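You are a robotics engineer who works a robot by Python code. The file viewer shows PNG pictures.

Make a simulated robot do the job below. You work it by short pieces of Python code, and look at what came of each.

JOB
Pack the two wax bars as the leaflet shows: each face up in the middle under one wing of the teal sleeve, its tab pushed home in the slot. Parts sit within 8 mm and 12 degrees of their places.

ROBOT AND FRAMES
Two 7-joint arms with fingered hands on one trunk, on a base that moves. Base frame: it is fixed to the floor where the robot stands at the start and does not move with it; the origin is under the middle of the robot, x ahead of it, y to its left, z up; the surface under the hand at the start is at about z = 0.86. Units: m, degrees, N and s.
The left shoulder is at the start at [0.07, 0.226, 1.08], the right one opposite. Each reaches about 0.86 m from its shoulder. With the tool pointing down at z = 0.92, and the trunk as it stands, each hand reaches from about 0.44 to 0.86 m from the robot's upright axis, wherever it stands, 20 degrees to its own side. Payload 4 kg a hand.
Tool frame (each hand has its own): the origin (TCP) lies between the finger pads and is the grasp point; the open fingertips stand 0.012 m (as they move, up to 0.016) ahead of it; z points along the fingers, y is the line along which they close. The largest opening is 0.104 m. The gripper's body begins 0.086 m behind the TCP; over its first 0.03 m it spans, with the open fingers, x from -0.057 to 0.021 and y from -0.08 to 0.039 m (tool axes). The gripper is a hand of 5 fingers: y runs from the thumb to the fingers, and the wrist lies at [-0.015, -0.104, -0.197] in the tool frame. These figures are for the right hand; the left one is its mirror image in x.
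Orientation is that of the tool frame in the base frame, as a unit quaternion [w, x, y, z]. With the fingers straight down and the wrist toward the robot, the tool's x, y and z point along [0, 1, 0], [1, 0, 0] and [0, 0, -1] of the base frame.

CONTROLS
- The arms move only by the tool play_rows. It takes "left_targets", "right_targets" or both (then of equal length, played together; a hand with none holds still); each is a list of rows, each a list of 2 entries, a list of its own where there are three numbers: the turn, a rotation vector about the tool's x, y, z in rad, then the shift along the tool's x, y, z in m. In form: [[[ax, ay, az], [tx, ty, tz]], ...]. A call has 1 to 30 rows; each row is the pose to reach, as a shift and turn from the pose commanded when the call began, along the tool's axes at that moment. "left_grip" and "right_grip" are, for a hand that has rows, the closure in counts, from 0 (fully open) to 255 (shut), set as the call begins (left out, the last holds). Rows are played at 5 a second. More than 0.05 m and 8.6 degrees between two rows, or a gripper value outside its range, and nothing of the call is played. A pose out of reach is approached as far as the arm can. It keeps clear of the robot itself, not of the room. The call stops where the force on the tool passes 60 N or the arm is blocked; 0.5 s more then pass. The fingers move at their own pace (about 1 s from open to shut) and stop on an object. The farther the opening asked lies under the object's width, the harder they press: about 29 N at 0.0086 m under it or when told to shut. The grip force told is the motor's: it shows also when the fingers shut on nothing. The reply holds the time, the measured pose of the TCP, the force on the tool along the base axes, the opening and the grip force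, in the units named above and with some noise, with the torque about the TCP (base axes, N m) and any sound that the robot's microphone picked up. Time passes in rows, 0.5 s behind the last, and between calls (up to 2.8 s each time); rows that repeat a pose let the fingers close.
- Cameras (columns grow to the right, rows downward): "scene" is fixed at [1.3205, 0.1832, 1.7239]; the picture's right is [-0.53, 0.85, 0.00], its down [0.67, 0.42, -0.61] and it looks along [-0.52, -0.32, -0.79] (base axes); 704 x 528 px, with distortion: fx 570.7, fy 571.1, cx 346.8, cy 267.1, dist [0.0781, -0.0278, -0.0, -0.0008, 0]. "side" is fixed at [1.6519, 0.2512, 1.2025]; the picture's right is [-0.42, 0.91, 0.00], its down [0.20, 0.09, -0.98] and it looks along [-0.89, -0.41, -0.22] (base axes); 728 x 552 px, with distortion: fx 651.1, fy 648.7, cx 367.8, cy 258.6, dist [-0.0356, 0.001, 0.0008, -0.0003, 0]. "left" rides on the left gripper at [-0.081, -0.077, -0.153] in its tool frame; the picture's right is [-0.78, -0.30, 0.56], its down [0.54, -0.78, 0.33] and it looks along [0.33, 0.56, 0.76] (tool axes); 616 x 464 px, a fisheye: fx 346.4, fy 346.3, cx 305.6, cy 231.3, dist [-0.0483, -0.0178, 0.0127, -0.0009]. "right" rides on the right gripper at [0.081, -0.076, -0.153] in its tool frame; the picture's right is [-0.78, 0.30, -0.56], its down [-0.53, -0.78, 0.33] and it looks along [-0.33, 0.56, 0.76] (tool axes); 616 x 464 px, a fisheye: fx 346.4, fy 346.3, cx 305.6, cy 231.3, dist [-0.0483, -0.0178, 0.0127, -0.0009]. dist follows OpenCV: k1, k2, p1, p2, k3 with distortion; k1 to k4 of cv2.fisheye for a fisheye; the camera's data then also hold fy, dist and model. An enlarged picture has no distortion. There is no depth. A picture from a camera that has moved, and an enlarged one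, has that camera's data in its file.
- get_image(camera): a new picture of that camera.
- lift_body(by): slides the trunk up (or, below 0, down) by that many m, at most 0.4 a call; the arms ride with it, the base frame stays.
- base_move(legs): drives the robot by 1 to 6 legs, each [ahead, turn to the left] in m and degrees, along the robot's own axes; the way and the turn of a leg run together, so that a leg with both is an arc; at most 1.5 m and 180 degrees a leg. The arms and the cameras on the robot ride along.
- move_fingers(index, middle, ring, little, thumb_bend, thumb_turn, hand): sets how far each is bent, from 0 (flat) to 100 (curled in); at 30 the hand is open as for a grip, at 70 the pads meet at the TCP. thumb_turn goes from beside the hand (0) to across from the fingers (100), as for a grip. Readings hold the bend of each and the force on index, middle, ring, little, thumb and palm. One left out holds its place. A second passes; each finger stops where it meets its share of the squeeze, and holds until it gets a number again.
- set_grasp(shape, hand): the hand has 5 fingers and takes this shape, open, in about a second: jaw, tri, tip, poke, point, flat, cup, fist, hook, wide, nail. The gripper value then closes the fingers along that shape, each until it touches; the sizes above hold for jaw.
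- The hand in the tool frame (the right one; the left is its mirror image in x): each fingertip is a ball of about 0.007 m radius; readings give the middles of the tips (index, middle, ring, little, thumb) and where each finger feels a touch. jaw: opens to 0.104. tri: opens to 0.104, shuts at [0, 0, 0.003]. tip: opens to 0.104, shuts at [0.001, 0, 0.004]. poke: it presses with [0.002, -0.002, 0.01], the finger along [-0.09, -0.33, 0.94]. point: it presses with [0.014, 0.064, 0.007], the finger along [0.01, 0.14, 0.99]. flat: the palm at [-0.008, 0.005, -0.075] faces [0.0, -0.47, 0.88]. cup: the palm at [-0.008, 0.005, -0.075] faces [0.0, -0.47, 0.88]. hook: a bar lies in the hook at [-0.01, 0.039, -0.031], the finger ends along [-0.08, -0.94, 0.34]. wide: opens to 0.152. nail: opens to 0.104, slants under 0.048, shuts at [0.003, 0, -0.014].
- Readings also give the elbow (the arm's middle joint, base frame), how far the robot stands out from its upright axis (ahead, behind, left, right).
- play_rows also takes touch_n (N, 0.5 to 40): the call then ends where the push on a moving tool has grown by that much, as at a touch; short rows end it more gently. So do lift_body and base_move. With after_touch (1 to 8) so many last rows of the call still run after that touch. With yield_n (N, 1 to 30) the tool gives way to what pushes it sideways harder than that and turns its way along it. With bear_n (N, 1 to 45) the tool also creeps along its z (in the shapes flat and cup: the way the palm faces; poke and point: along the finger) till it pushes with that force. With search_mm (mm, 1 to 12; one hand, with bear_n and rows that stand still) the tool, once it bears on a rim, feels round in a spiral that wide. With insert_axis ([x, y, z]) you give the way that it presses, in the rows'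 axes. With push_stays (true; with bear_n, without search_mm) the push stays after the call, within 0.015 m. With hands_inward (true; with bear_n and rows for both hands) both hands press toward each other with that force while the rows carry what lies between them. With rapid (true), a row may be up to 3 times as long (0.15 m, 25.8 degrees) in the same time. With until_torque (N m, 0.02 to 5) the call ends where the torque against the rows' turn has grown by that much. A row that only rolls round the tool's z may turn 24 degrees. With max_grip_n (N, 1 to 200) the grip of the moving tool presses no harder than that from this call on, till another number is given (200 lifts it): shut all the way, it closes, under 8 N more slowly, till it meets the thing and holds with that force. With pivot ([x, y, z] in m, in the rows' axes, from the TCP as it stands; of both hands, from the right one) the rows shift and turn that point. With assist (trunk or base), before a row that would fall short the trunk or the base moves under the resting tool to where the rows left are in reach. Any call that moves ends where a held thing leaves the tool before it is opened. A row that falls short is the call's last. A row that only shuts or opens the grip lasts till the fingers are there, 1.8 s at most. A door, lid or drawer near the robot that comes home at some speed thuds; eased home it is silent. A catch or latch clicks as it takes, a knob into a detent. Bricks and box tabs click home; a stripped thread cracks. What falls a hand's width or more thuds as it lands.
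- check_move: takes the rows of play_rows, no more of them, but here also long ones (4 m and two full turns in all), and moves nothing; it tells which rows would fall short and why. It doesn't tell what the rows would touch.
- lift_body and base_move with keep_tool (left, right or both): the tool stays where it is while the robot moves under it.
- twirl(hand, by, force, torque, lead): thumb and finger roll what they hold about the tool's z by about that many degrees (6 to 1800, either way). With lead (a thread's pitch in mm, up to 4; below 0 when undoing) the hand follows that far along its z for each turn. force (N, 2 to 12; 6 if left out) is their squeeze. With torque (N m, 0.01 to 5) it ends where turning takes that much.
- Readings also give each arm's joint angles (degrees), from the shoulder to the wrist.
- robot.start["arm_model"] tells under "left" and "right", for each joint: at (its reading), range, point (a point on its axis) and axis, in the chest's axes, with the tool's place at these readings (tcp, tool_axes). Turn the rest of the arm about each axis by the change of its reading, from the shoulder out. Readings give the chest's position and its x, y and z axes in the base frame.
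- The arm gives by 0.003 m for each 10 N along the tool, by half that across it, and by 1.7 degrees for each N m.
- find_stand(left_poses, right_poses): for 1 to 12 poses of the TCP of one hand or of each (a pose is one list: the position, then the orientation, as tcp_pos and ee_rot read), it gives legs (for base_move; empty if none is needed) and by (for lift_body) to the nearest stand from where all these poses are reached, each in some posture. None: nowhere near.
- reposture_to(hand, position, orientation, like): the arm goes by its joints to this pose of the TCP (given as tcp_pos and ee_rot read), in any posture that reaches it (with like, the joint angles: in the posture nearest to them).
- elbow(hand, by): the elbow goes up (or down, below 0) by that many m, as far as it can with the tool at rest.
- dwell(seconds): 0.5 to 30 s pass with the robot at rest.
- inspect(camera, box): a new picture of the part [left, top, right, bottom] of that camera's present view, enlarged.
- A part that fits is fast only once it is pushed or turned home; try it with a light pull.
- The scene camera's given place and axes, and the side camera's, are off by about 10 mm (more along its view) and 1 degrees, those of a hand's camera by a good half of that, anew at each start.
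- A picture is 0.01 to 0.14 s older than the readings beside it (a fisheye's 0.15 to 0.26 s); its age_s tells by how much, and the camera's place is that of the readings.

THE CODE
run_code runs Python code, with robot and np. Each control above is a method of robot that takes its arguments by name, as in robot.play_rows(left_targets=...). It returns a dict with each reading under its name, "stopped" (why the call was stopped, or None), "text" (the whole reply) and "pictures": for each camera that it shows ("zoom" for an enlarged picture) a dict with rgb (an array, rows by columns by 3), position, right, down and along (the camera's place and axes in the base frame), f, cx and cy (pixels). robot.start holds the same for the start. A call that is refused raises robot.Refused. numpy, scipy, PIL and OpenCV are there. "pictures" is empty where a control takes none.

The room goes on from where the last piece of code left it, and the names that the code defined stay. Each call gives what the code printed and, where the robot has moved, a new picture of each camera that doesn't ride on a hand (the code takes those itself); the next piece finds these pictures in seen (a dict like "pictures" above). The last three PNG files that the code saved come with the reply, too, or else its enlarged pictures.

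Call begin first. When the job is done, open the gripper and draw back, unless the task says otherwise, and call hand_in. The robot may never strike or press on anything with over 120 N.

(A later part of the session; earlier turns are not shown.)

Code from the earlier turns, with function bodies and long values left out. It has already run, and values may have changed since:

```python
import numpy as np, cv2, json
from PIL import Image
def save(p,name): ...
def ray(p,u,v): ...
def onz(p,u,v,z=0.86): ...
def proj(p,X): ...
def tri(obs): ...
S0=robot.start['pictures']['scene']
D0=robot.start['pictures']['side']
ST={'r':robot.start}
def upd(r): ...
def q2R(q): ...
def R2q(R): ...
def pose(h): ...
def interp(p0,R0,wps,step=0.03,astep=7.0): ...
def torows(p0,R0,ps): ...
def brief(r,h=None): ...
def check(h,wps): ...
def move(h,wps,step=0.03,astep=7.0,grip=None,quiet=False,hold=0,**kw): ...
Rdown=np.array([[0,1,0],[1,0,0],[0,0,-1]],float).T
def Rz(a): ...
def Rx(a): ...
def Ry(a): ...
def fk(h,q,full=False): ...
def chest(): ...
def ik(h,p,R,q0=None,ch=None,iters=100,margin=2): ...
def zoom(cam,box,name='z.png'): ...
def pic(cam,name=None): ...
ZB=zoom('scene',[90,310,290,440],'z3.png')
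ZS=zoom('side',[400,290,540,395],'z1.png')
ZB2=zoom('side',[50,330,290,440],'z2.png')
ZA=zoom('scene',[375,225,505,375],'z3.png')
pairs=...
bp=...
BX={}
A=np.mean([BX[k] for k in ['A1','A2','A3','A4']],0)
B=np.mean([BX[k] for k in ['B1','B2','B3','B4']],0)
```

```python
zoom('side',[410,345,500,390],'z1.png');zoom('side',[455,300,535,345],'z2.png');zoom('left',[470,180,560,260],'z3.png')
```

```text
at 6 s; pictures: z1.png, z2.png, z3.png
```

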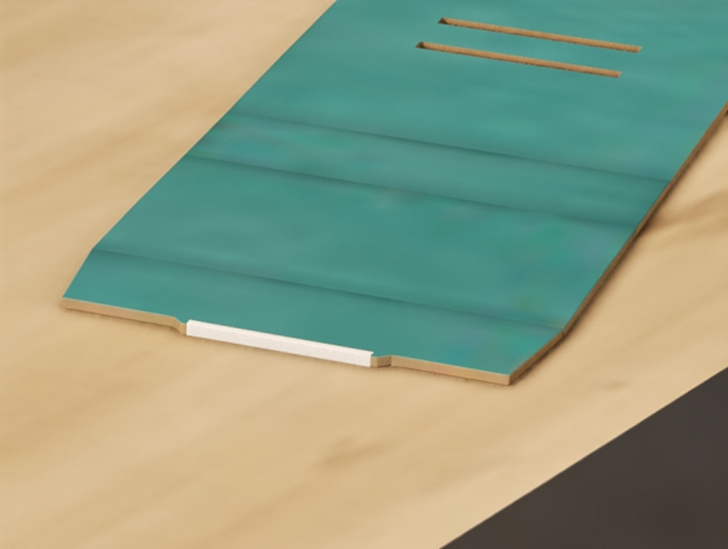

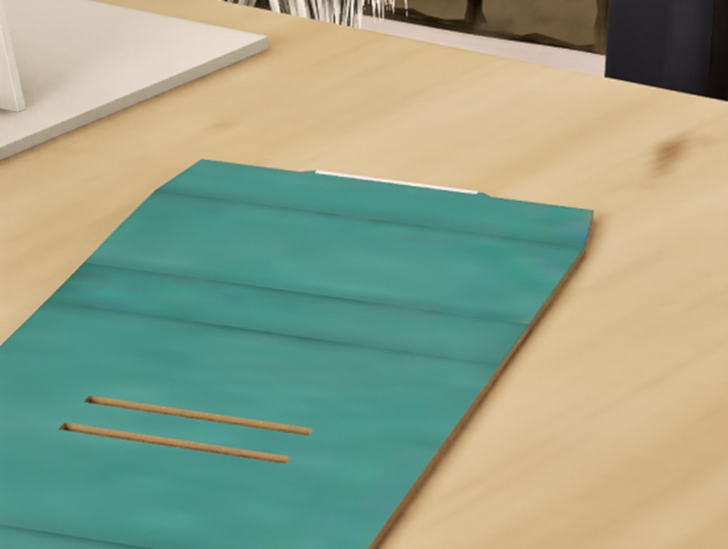

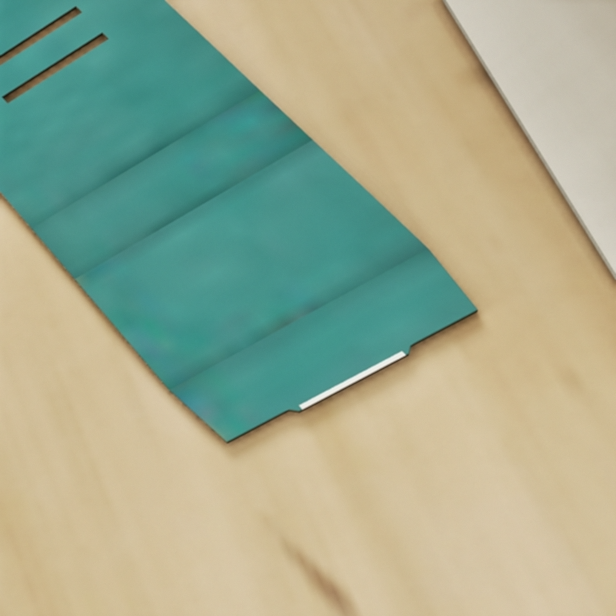

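```python
move('right',[([0.48,-0.42,1.22],Rdown),([0.47,-0.21,1.24],Rdown)])
r=upd(robot.lift_body(by=0.08)); print(r['stands out'],r['left_elbow'],r['right_elbow'],r['left_tcp_pos'])
r=upd(robot.base_move(legs=[[0,-91]])); brief(r); print(r['robot x, y, heading'])
pic('left','l.png');pic('right','r.png')
```

```text
t=9.8 stopped=None
 right pos [0.4692, -0.211, 1.2391] q [0.003, 0.706, 0.708, -0.001] F [-0.4, 0.2, -0.8] w 0.1038 gf 0.1 ff [0.0, 0.0, 0.0, 0.1, 0.1, 0.1]
 right joints allow a turn about the tool's z of: [140.0, -200.0]
[0.545, 0.27, 0.524, 0.556] [0.3169, 0.4466, 1.3183] [0.2767, -0.4796, 1.351] [0.4695, 0.1957, 1.3293]
t=16.2 stopped=None
 left pos [0.1857, -0.4703, 1.3199] q [-0.001, 1.0, -0.006, 0.004] F [-0.4, -0.3, -0.1] w 0.1036 gf 0.0 ff [0.0, 0.0, 0.1, 0.0, 0.0, 0.0]
 right pos [-0.2208, -0.4617, 1.311] q [0.002, 1.0, -0.003, -0.002] F [0.2, -0.4, -0.1] w 0.1039 gf 0.0 ff [0.1, 0.1, 0.1, 0.0, 0.1, 0.0]
[-0.0043, 0.0032, -91.1]
at 16 s; pictures: scene, side, l.png, r.png
```

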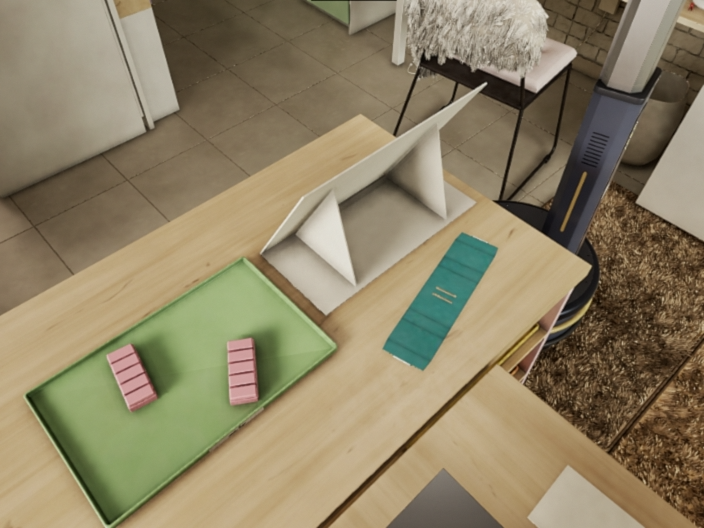

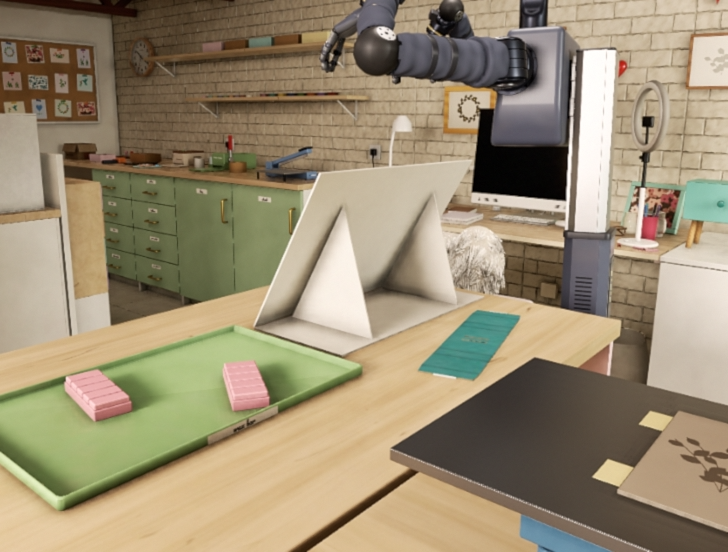

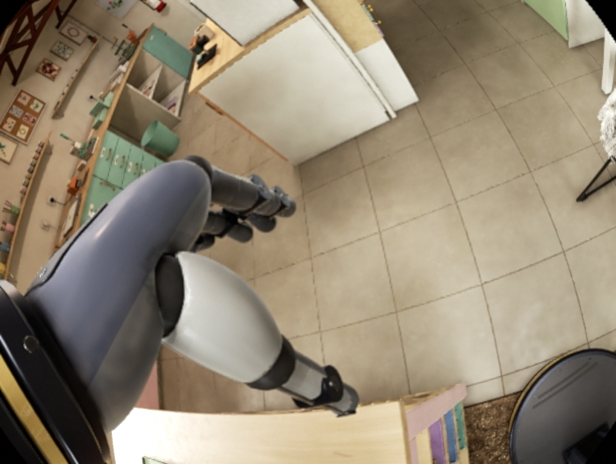

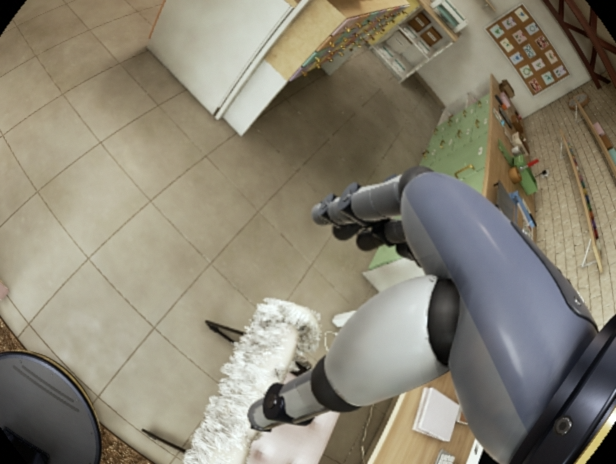

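```python
r=upd(robot.base_move(legs=[[0.78,0],[0,76.5]],touch_n=15) if False else robot.base_move(legs=[[0.78,0],[0,76.5]])); brief(r); print(r['robot x, y, heading'])
pic('left','l.png');pic('right','r.png')
```

```text
t=24.2 stopped=None
 left pos [0.488, -0.7164, 1.3173] q [-0.004, 0.791, 0.612, 0.002] F [-0.3, -0.4, -0.6] w 0.1036 gf 0.0 ff [0.1, 0.0, 0.0, 0.0, 0.1, 0.0]
 right pos [0.3845, -1.1088, 1.3092] q [0.003, 0.79, 0.614, -0.001] F [-0.3, -0.9, 0.6] w 0.1039 gf 0.0 ff [0.1, 0.0, 0.0, 0.1, 0.0, 0.1]
[-0.017, -0.7867, -14.5]
at 24 s; pictures: scene, side, l.png, r.png
```

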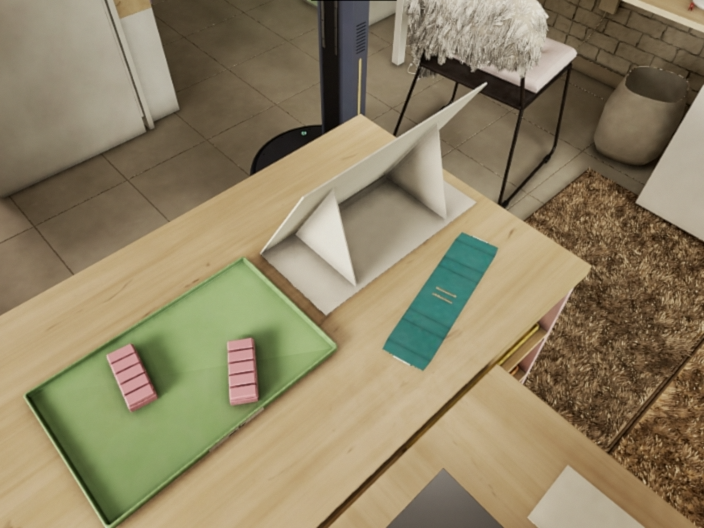

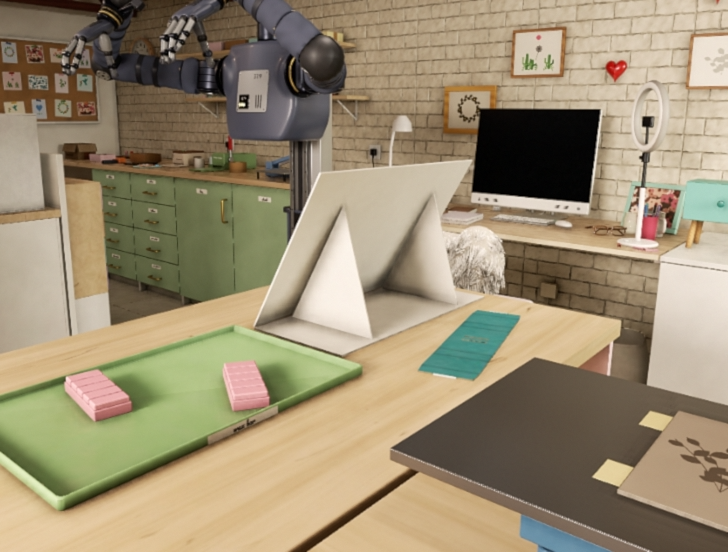

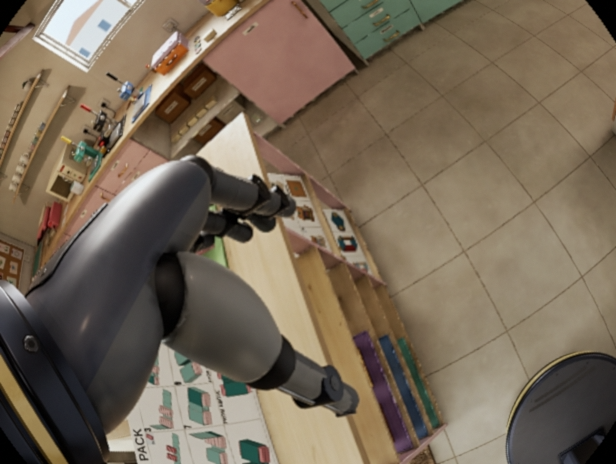

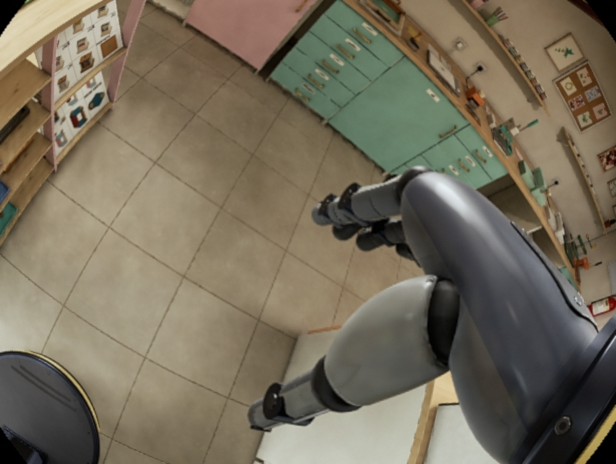

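```python
def chest_at(x,y,hd,z): return np.array([x,y,z]),Rz(hd)
for (x,y,hd,cz) in [(1.19,-0.96,108,1.15),(1.19,-0.96,120,1.15),(1.19,-0.96,90,1.15),(1.19,-0.96,108,1.08),(1.25,-0.96,115,1.12)]:
    ch=chest_at(x,y,hd,cz);print((x,y,hd,cz))
    for h,n,P,yaw in [('left','A',A,154.8),('right','A',A,154.8),('left','B',B,132.3),('right','B',B,132.3)]:
        for zz in (0.88,0.98):
            q,e,ea,pts=ik(h,[P[0],P[1],zz],Rz(yaw)@Rdown,q0=robot.start[h+'_joint angles'],ch=ch)
            print('  ',h,n,zz,q.round(0),round(e,4),round(ea,1),pts[3].round(2))
```

```text
(1.19, -0.96, 108, 1.15)
   left A 0.88 [ 86. -21. -98.  43.  58. -96. 113.] 0.0305 2.6 [ 0.99 -0.64  1.09]
   left A 0.98 [  98.  -21.  -98.   43.   69. -100.  110.] 0.0272 3.0 [ 0.99 -0.64  1.15]
   right A 0.88 [ 60.  39. -56.  90.  70. -66.  -6.] 0.0 0.0 [ 1.49 -0.54  1.01]
   right A 0.98 [ 69.  37. -51.  90.  74. -78.  -3.] 0.0 0.0 [ 1.48 -0.52  1.05]
   left B 0.88 [ 83. -21. -90.  17.  51. -64.  71.] 0.0405 5.1 [ 0.99 -0.64  1.1 ]
   left B 0.98 [ 92. -21. -76.   7.  44. -71.  62.] 0.0462 4.0 [ 0.98 -0.63  1.15]
   right B 0.88 [ 75.   8. -59.  35.  59. -57.  -2.] 0.0 0.0 [ 1.31 -0.51  1.07]
   right B 0.98 [ 84.   8. -57.  37.  60. -66.  -1.] 0.0002 0.0 [ 1.31 -0.5   1.11]
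(1.19, -0.96, 120, 1.15)
   left A 0.88 [  78.  -21.  -86.   50.   44. -102.  115.] 0.121 11.4 [ 0.93 -0.68  1.11]
   left A 0.98 [  92.  -21.  -83.   51.   54. -104.  114.] 0.1085 14.5 [ 0.93 -0.69  1.18]
   right A 0.88 [ 51.  58. -49. 101.  72. -63.  -1.] 0.0 0.0 [ 1.51 -0.52  1.03]
   right A 0.98 [ 61.  57. -44. 102.  77. -76.   1.] 0.0001 0.0 [ 1.5  -0.5   1.06]
   left B 0.88 [ 84. -21. -95.  29.  51. -63.  79.] 0.1058 9.5 [ 0.93 -0.69  1.09]
   left B 0.98 [ 91. -21. -88.  32.  54. -70.  74.] 0.0942 8.9 [ 0.93 -0.68  1.17]
   right B 0.88 [ 68.  31. -55.  60.  56. -62.  10.] 0.0001 0.0 [ 1.35 -0.47  1.04]
   right B 0.98 [ 77.  31. -53.  60.  58. -73.   9.] 0.0 0.0 [ 1.34 -0.46  1.08]
(1.19, -0.96, 90, 1.15)
   left A 0.88 [  81.    3.  -87.   64.   50. -109.  121.] 0.0 0.0 [ 0.97 -0.56  1.09]
   left A 0.98 [  95.    3.  -91.   64.   63. -112.  119.] 0.0 0.0 [ 0.97 -0.56  1.17]
   right A 0.88 [ 69.  11. -63.  68.  72. -65. -17.] 0.0 0.0 [ 1.46 -0.58  1.03]
   right A 0.98 [ 77.  10. -59.  68.  75. -75. -14.] 0.0001 0.0 [ 1.46 -0.57  1.07]
   left B 0.88 [ 78.   3. -69.  34.  31. -80.  74.] 0.0001 0.0 [ 0.97 -0.57  1.08]
   left B 0.98 [ 87.   3. -67.  35.  35. -87.  69.] 0.0 0.0 [ 0.96 -0.56  1.13]
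   right B 0.88 [ 79. -15. -74.  19.  73. -49.  -9.] 0.0707 3.4 [ 1.28 -0.59  1.1 ]
   right B 0.98 [ 91. -21. -66.   7.  76. -55. -16.] 0.0442 4.0 [ 1.31 -0.58  1.14]
(1.19, -0.96, 108, 1.08)
   left A 0.88 [ 95. -21. -98.  44.  66. -99. 111.] 0.0273 2.8 [ 0.99 -0.63  1.06]
   left A 0.98 [ 107.  -21.  -97.   41.   75. -103.  107.] 0.0297 3.6 [ 0.99 -0.64  1.13]
   right A 0.88 [ 66.  38. -52.  91.  73. -74.  -4.] 0.0 0.0 [ 1.49 -0.53  0.97]
   right A 0.98 [ 76.  35. -49.  88.  77. -85.  -2.] 0.0 0.0 [ 1.47 -0.51  1.02]
   left B 0.88 [ 90. -21. -90.  17.  56. -69.  68.] 0.0377 5.0 [ 0.99 -0.63  1.07]
   left B 0.98 [ 99. -21. -72.   4.  43. -76.  58.] 0.1 6.4 [ 0.96 -0.64  1.11]
   right B 0.88 [ 81.   8. -57.  37.  60. -64.  -1.] 0.0002 0.0 [ 1.31 -0.5   1.03]
   right B 0.98 [ 92.   5. -55.  30.  62. -71.  -4.] 0.0 0.0 [ 1.29 -0.51  1.09]
(1.25, -0.96, 115, 1.12)
   left A 0.88 [ 88. -21. -95.  44.  57. -95. 108.] 0.0332 3.3 [ 1.01 -0.66  1.07]
   left A 0.98 [101. -21. -94.  43.  68. -99. 104.] 0.0309 3.8 [ 1.01 -0.66  1.14]
   right A 0.88 [ 62.  41. -54.  92.  68. -69.   2.] 0.0001 0.0 [ 1.51 -0.5   1.  ]
   right A 0.98 [ 72.  39. -50.  91.  72. -81.   3.] 0.0 0.0 [ 1.49 -0.49  1.04]
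   left B 0.88 [ 87. -21. -97.  19.  60. -61.  68.] 0.0548 6.4 [ 1.01 -0.66  1.08]
   left B 0.98 [ 95. -21. -84.  19.  55. -69.  62.] 0.055 6.7 [ 1.01 -0.66  1.14]
   right B 0.88 [ 78.  11. -58.  37.  56. -60.   4.] 0.0 0.0 [ 1.33 -0.49  1.05]
   right B 0.98 [ 87.  10. -56.  35.  58. -69.   3.] 0.0002 0.0 [ 1.32 -0.49  1.1 ]
at 24 s; pictures: none, as the robot has not moved
```

```python
def goto(x,y,hd=None,back=False):
    X,Y,H=ST['r']['robot x, y, heading']
    d=np.hypot(x-X,y-Y); a=np.degrees(np.arctan2(y-Y,x-X))
    if back: a+=180; d=-d
    w=lambda t:(t+180)%360-180
    legs=[[0,float(w(a-H))],[float(d),0]]
    if hd is not None: legs.append([0,float(w(hd-a))])
    legs=[l for l in legs if abs(l[0])>1e-3 or abs(l[1])>0.2]
    r=upd(robot.base_move(legs=legs)); print(legs,r['stopped'],r['robot x, y, heading']); return r
r=goto(1.17,-0.95,88); brief(r)
pic('left','l.png');pic('right','r.png')
```

```text
[[0, 6.666778328789206], [1.1981802410322078, 0], [0, 95.83322167121082]] None [1.1731, -0.9534, 87.9]
t=35.3 stopped=None
 left pos [0.9959, -0.4755, 1.3178] q [-0.004, 0.019, 1.0, -0.001] F [-0.8, -0.2, -0.6] w 0.1036 gf 0.0 ff [0.0, 0.0, 0.0, 0.0, 0.0, 0.1]
 right pos [1.4021, -0.4925, 1.3084] q [0.003, 0.018, 1.0, 0.001] F [0.7, 0.4, -0.9] w 0.1039 gf 0.1 ff [0.1, 0.0, 0.0, 0.1, 0.1, 0.0]
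at 35 s; pictures: scene, side, l.png, r.png
```

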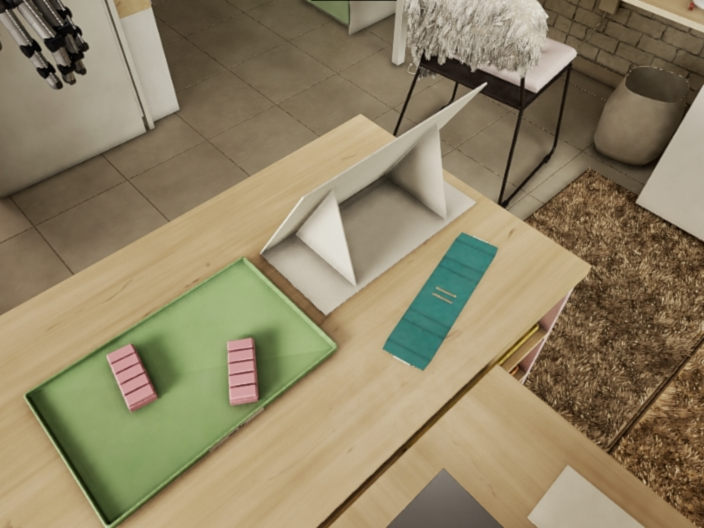

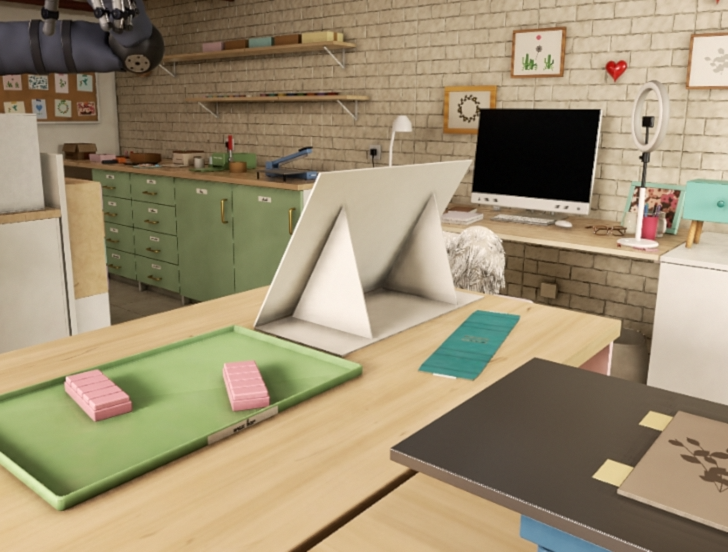

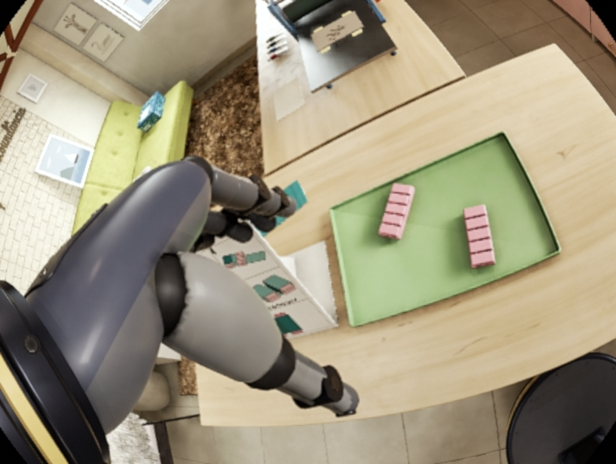

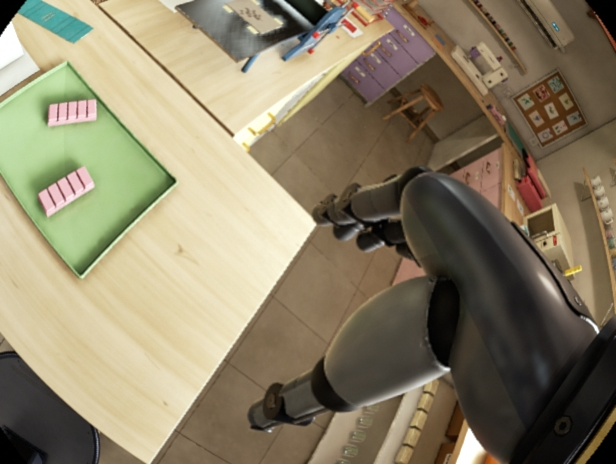

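```python
LOG=[]
def pic(cam,name=None):
    r=robot.get_image(camera=cam); p=r['pictures'][cam]
    if cam in('left','right'): p['tool']=pose(cam)
    if name: save(p,name)
    return p
r=upd(robot.lift_body(by=-0.16)); print(r['chest position'],r['left_elbow'])
RB=Rz(132.3)@Rdown; RA=Rz(154.8)@Rdown
wp=[([B[0],B[1]-0.03,1.08],RB),([B[0],B[1],0.97],RB)]
c=check('left',wp)
if 'every row' in c['text']:
    move('left',wp); print(ST['r']['left_joint angles'],ST['r']['left_elbow'])
    L1=pic('left','l.png')
```

```text
[1.1732, -0.952, 1.1549] [0.7407, -0.62, 1.1652]
every row is in reach
left fingertips at the last pose, as now bent (base frame): [[1.004, -0.149, 0.966], [0.991, -0.16, 0.965], [0.977, -0.17, 0.969], [0.968, -0.183, 0.988], [1.078, -0.24, 0.967]]
t=40.8 stopped=None
 left pos [1.0388, -0.1966, 0.9691] q [-0.001, -0.361, 0.933, -0.003] F [-0.6, 0.8, 0.0] w 0.1036 gf 0.2 ff [0.0, 0.1, 0.0, 0.0, 0.0, 0.0]
 left joints allow a turn about the tool's z of: [100.0, -20.0]
[88.5, 9.2, -83.8, 43.5, 48.6, -85.8, 78.9] [0.9298, -0.545, 1.154]
at 41 s; pictures: scene, side, l.png
```

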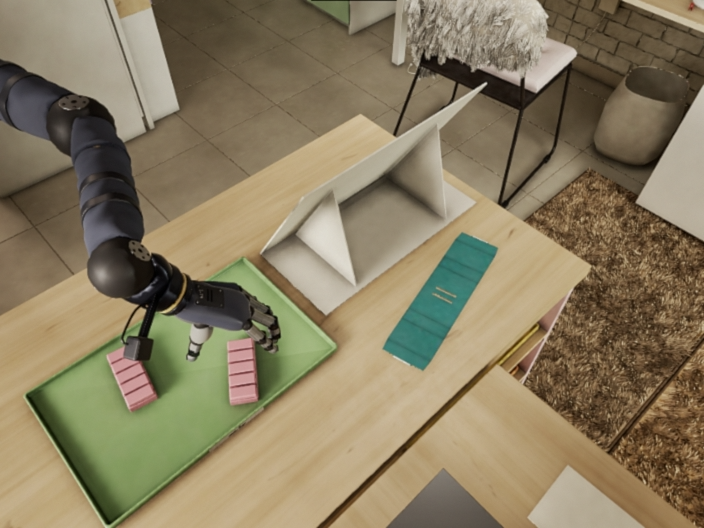

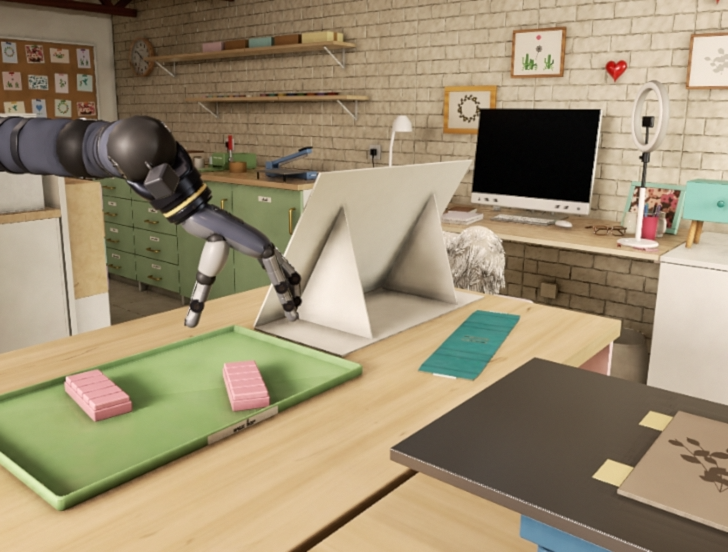

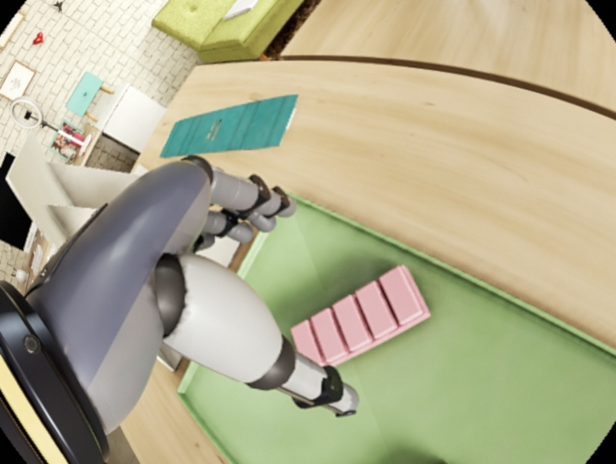

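```python
def tips(h):
    p,R=pose(h); return p+np.array(ST['r'][h+'_fingertips'])@R.T
def mark(p,X,name,col=(255,0,0),rad=None):
    im=np.ascontiguousarray(np.asarray(p['rgb']).astype(np.uint8)).copy()
    X=np.atleast_2d(X)
    for x,uv in zip(X,proj(p,X)):
        if not np.all(np.isfinite(uv)) or np.abs(uv).max()>1e4: continue
        c=(int(round(uv[0]*16)),int(round(uv[1]*16)))
        cv2.circle(im,c,24,col,-1,cv2.LINE_AA,4)
        if rad: cv2.circle(im,c,int(16*rad*p['f']/np.linalg.norm(x-p['position'])),col,1,cv2.LINE_AA,4)
    Image.fromarray(im).save(name)
T=tips('left');print(T)
za=zoom('left',[270,240,450,420],'z1.png');mark(za,np.vstack([T,[BX[k] for k in ['B1','B2','B3','B4']]]),'z1.png')
zb=zoom('side',[170,230,330,350],'z2.png');mark(zb,T,'z2.png',rad=0.007)
zc=zoom('scene',[170,280,300,380],'z3.png');mark(zc,T,'z3.png',rad=0.007)
```

```text
[[ 1.0045 -0.15    0.9653]
 [ 0.9905 -0.1605  0.9645]
 [ 0.9777 -0.1708  0.9694]
 [ 0.9693 -0.1827  0.9884]
 [ 1.0781 -0.2394  0.9678]]
at 41 s; pictures: z1.png, z2.png, z3.png
```

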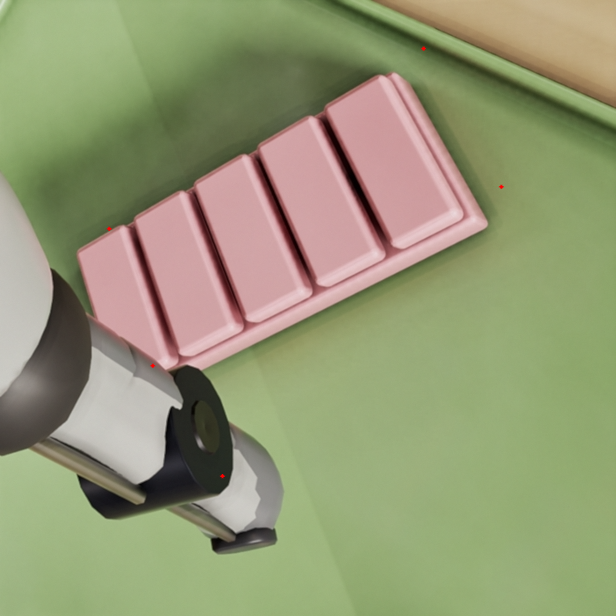

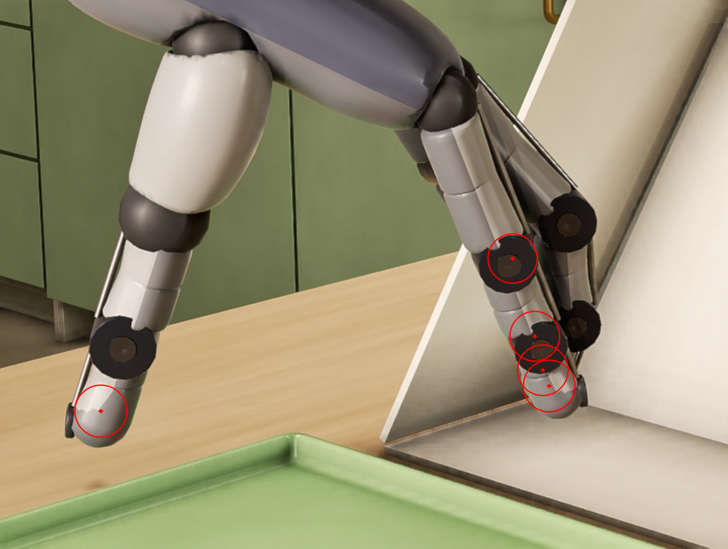

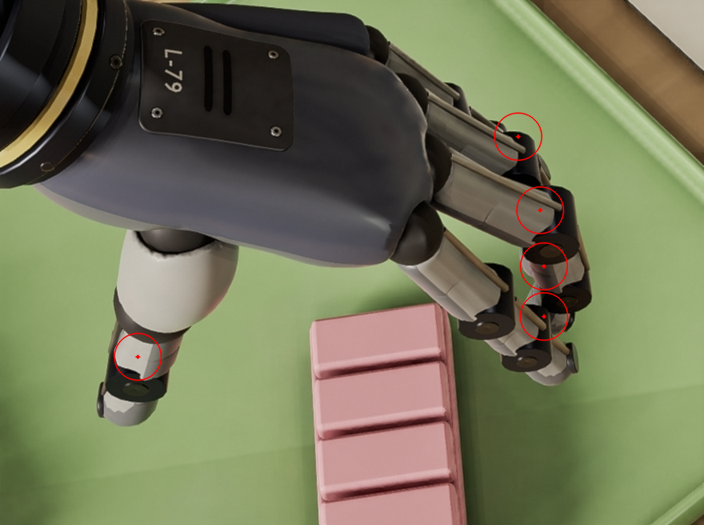

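```python
za['tool']=pose('left')
c1={'B3':(380,74),'B4':(466,214),'B2':(78,252)}
for k,uv in c1.items(): print(k,onz(za,*uv,0.884),BX[k])
print({a:b for a,b in za.items() if a!='rgb'})
r=move('left',[([B[0]+0.03,B[1]-0.0,0.93],RB)])
L2=pic('left','l.png')
zb=zoom('left',[230,170,470,410],'z1.png');zb['tool']=pose('left')
```

```text
B3 [ 1.0519 -0.1554  0.884 ] [ 1.0631 -0.1476  0.8891]
B4 [ 1.0811 -0.1842  0.884 ] [ 1.0887 -0.1763  0.8897]
B2 [ 0.9755 -0.2264  0.884 ] [ 0.9869 -0.2163  0.8887]
{'position': array([ 1.1492, -0.1969,  1.1193]), 'right': array([ 0.7737,  0.3012, -0.5575]), 'down': array([ 0.1287, -0.9362, -0.3273]), 'along': array([-0.6204,  0.1814, -0.763 ]), 'f': 946.3, 'cx': 118.6, 'cy': -23.9, 'age_s': 0.237, 'tool': (array([ 1.0388, -0.1966,  0.9691]), array([[-0.7396, -0.6731,  0.0003],
       [-0.6731,  0.7396, -0.0063],
       [ 0.004 , -0.0049, -1.    ]]))}
t=41.6 stopped=None
 left pos [1.0689, -0.1955, 0.9291] q [-0.001, -0.362, 0.932, 0.002] F [-0.5, -0.5, 1.0] w 0.1036 gf 0.1 ff [0.0, 0.0, 0.0, 0.0, 0.0, 0.0]
 left joints allow a turn about the tool's z of: [100.0, -10.0]
at 42 s; pictures: scene, side, l.png, z1.png
```

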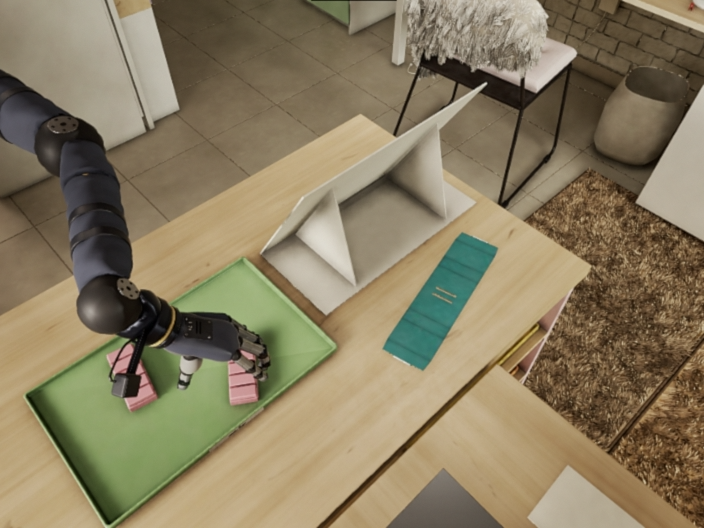

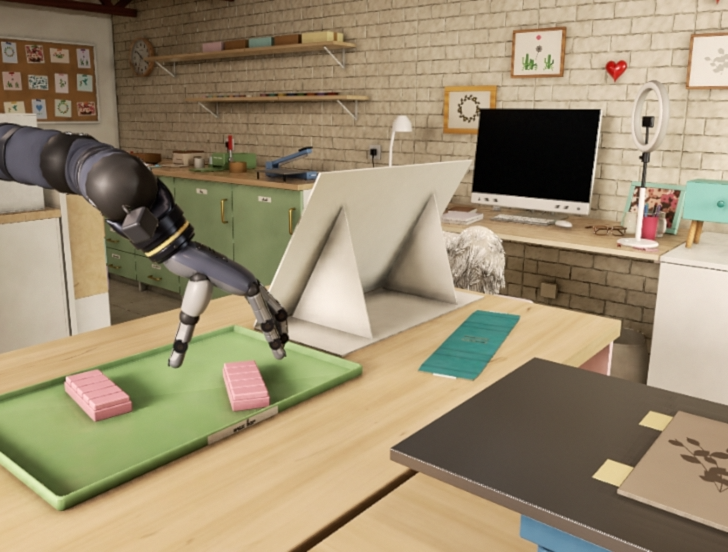

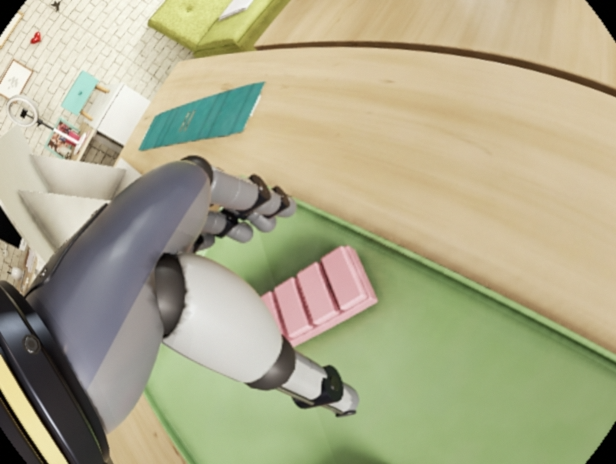

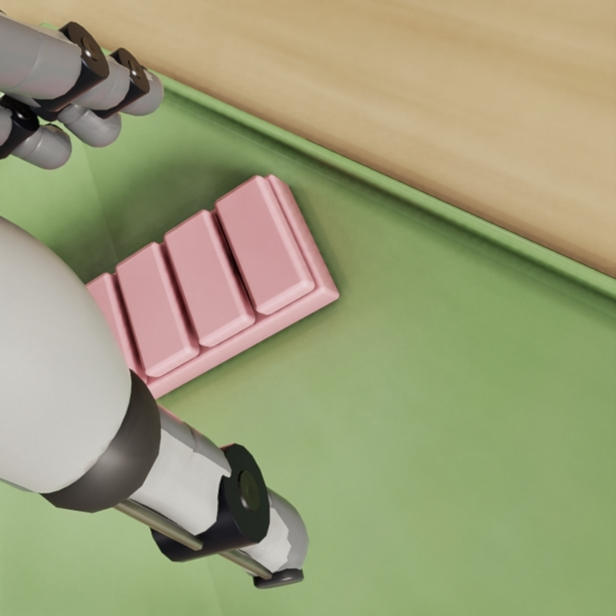

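```python
c2={'B3':(260,176),'B4':(316,286)}
for k,uv in c2.items(): print(k,onz(zb,*uv,0.884),tri([(za,*c1[k]),(zb,*uv)]))
r=upd(robot.set_grasp(shape='tri',hand='left')); print(r['left_fingertips'],r['left_grip_width'],r['left_bend'])
def grip(h,g,n=1,**kw):
    r=upd(robot.play_rows(**{h+'_targets':[[[0,0,0],[0,0,0]]]*n,h+'_grip':int(g)},**kw)); return r
for g in (160,130,90):
    r=grip('left',g); print(g,r['left_grip_width'],r['left_fingertips'],r['left_bend'])
```

```text
B3 [ 1.0545 -0.1547  0.884 ] (array([ 1.0474, -0.1529,  0.8731]), [np.float64(0.0005669096505714824), np.float64(0.0005669096505715165)])
B4 [ 1.084  -0.1838  0.884 ] (array([ 1.077 , -0.1832,  0.87  ]), [np.float64(0.0002942066385820534), np.float64(0.00029420663858207793)])
[[-0.0089, 0.0579, 0.0032], [0.009, 0.0591, 0.0036], [0.0251, -0.0069, -0.0518], [0.0366, -0.0091, -0.0568], [-0.0002, -0.0581, 0.0016]] 0.1018 [31.0, 30.0, 93.0, 93.0, 30.0, 97.0]
160 0.038 [[-0.0087, 0.0235, 0.0036], [0.0091, 0.0246, 0.0028], [0.0255, -0.0069, -0.0556], [0.0354, -0.0079, -0.0615], [-0.0001, -0.0249, 0.0023]] [57.0, 57.0, 95.0, 97.0, 55.0, 100.0]
130 0.0504 [[-0.0095, 0.0317, 0.0041], [0.0092, 0.0319, 0.0036], [0.0255, -0.0069, -0.055], [0.0375, -0.0089, -0.0617], [-0.0004, -0.0333, 0.0019]] [51.0, 51.0, 95.0, 96.0, 50.0, 100.0]
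90 0.0635 [[-0.0091, 0.0408, 0.0046], [0.0088, 0.0402, 0.0033], [0.0255, -0.0069, -0.055], [0.0375, -0.0089, -0.0617], [-0.0001, -0.0409, 0.0021]] [45.0, 45.0, 95.0, 96.0, 47.0, 99.0]
at 46 s; pictures: scene, side
```

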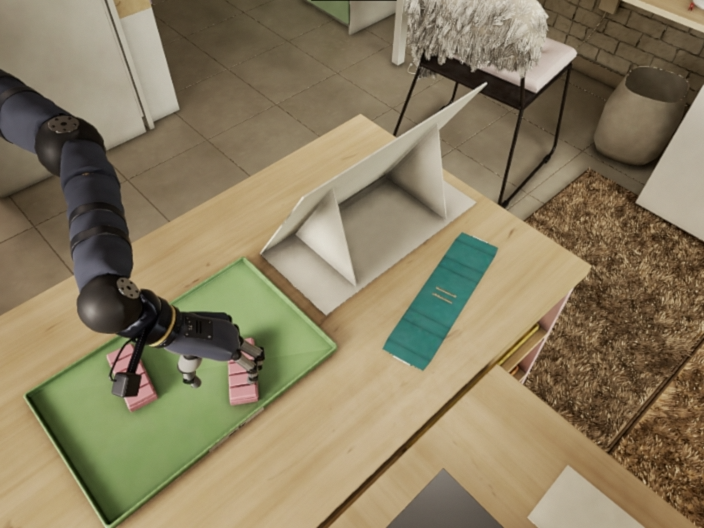

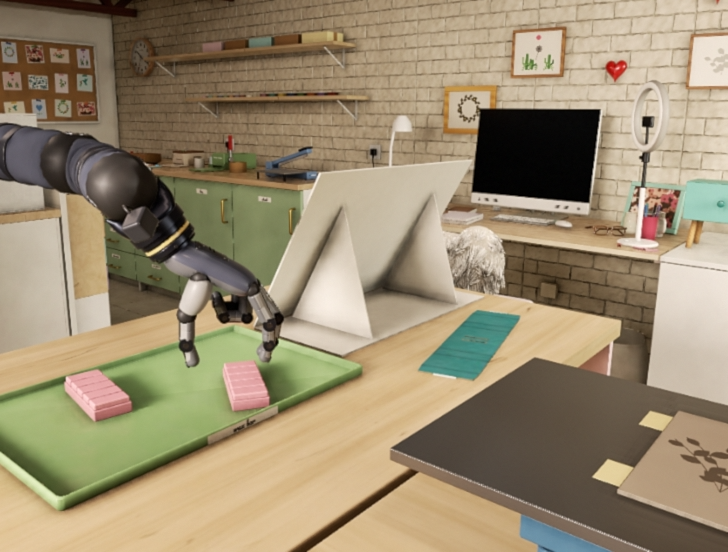

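```python
Bc=np.array([1.029,-0.2045])
move('left',[([Bc[0],Bc[1],0.92],RB),([Bc[0],Bc[1],0.895],RB)],grip=65,step=0.015)
r=move('left',[([Bc[0],Bc[1],0.862],RB)],step=0.002,touch_n=2.5)
print(tips('left'))
L2=pic('left','l.png'); zb=zoom('side',[170,310,330,430],'z2.png');mark(zb,tips('left'),'z2.png',rad=0.007)
zc=zoom('scene',[180,320,300,420],'z3.png')
```

```text
t=47.4 stopped=None
 left pos [1.0283, -0.2053, 0.8951] q [0.0, -0.358, 0.934, -0.001] F [0.6, 0.9, -0.2] w 0.0743 gf 0.0 ff [0.0, 0.1, 0.0, 0.0, 0.0, 0.0]
 left joints allow a turn about the tool's z of: [100.0, -20.0]
t=50.5 stopped=stopped in row 13 (left hand): the force on the tool changed by as much as was asked; the commanded pose now lies on the row's line, as far along as the tool got
 left pos [1.0302, -0.2038, 0.876] q [0.001, -0.361, 0.933, 0.003] F [-0.4, 0.2, 2.0] w 0.0748 gf 0.0 ff [0.0, 2.0, 0.1, 0.0, 0.1, 0.0]
 left joints allow a turn about the tool's z of: [100.0, -20.0] | stopped in row 13 (left hand): the force on the tool changed by as much as was asked; the commanded pose now lies on the row's line, as far along as the tool got
[[ 1.0061 -0.1646  0.8717]
 [ 0.9928 -0.1756  0.8725]
 [ 1.016  -0.2264  0.9309]
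 [ 1.0085 -0.236   0.9375]
 [ 1.0617 -0.2389  0.8733]]
at 50 s; pictures: scene, side, l.png, z2.png, z3.png
```

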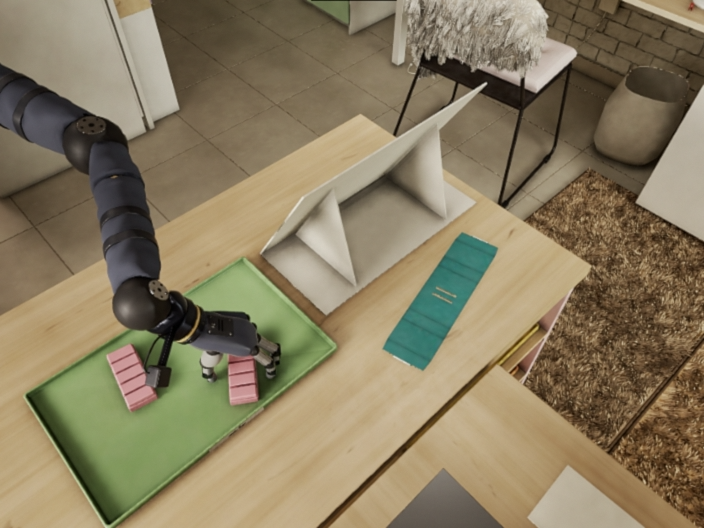

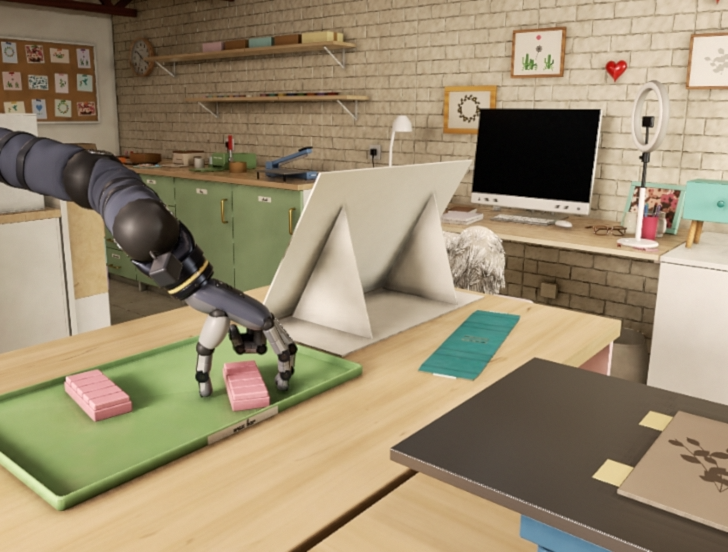

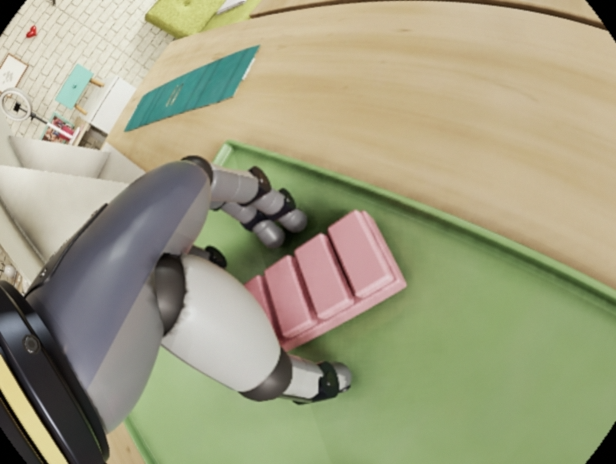

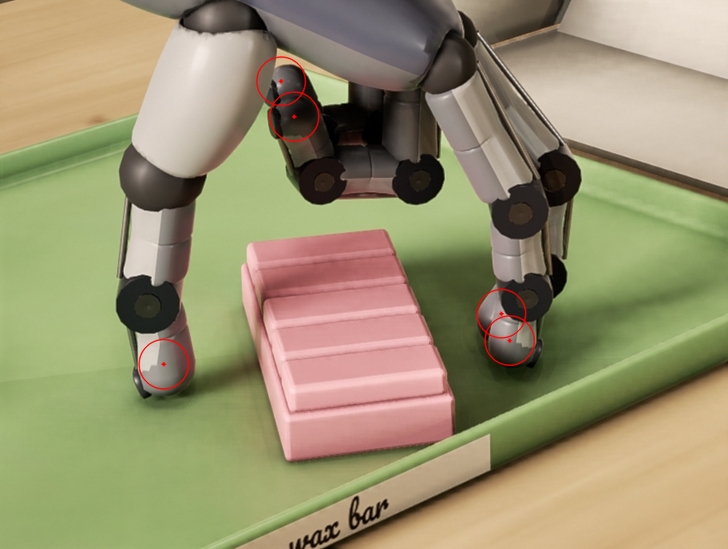

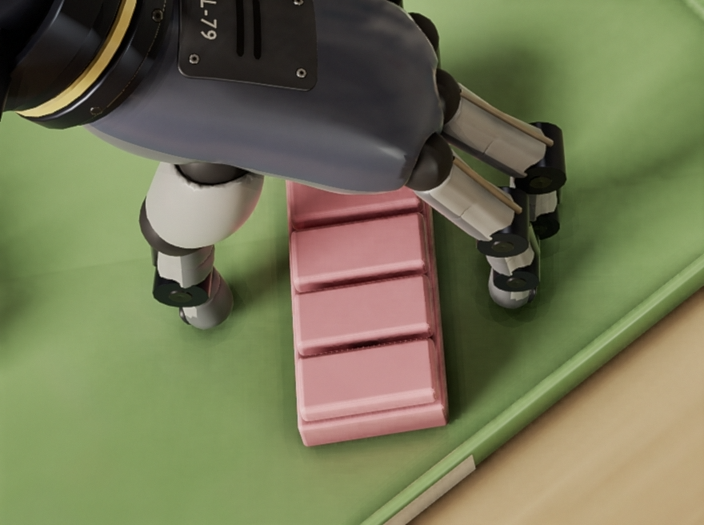

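```python
T=tips('left')
th,e1=tri([(zb,163,368),(zc,207,304)]);ix,e2=tri([(zb,509,340),(zc,513,285)])
print(th-T[4],ix-T[0],e1,e2)
off=((th-T[4])+(ix-T[0]))/2
Bc=(B-off)[:2];print(Bc,(B-off))
move('left',[([Bc[0],Bc[1],0.8785],RB)],step=0.003)
r=grip('left',255,max_grip_n=9); brief(r,'left'); print(r['left_fingertips'])
r=move('left',[([Bc[0],Bc[1],0.90],RB)],step=0.006)
zb=zoom('side',[170,290,330,410],'z2.png');pic('left','l.png')
```

```text
[0.0142 0.012  0.0067] [0.015  0.0119 0.0078] [np.float64(0.00027091547898469814), np.float64(0.0002709154789846182)] [np.float64(0.001910595343961791), np.float64(0.001910595343961542)]
[ 1.0236 -0.2083] [ 1.0236 -0.2083  0.882 ]
t=51.4 stopped=None
 left pos [1.0232, -0.2071, 0.8766] q [0.002, -0.36, 0.933, -0.001] F [-0.2, 0.2, 1.5] w 0.0749 gf 0.1 ff [0.1, 0.8, 0.1, 0.0, 0.0, 0.0]
 left joints allow a turn about the tool's z of: [100.0, -20.0]
t=53.3 stopped=None
 left pos [1.0235, -0.2072, 0.8769] q [0.002, -0.36, 0.933, -0.002] F [-0.2, 0.2, 0.2] w 0.0412 gf 9.1 ff [3.0, 2.1, 0.1, 0.0, 5.1, 0.0]
 left joints allow a turn about the tool's z of: [100.0, -20.0]
[[-0.0088, 0.0262, 0.0035], [0.0091, 0.0262, 0.0044], [0.0253, -0.0069, -0.0561], [0.0372, -0.0077, -0.0622], [0.0002, -0.0291, 0.0028]]
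t=54.5 stopped=None
 left pos [1.0244, -0.2084, 0.9001] q [-0.001, -0.36, 0.933, -0.003] F [0.3, 0.1, -0.9] w 0.0392 gf 9.1 ff [4.1, 3.8, 0.0, 0.1, 7.9, 0.0]
 left joints allow a turn about the tool's z of: [100.0, -20.0]
at 55 s; pictures: scene, side, z2.png, l.png
```

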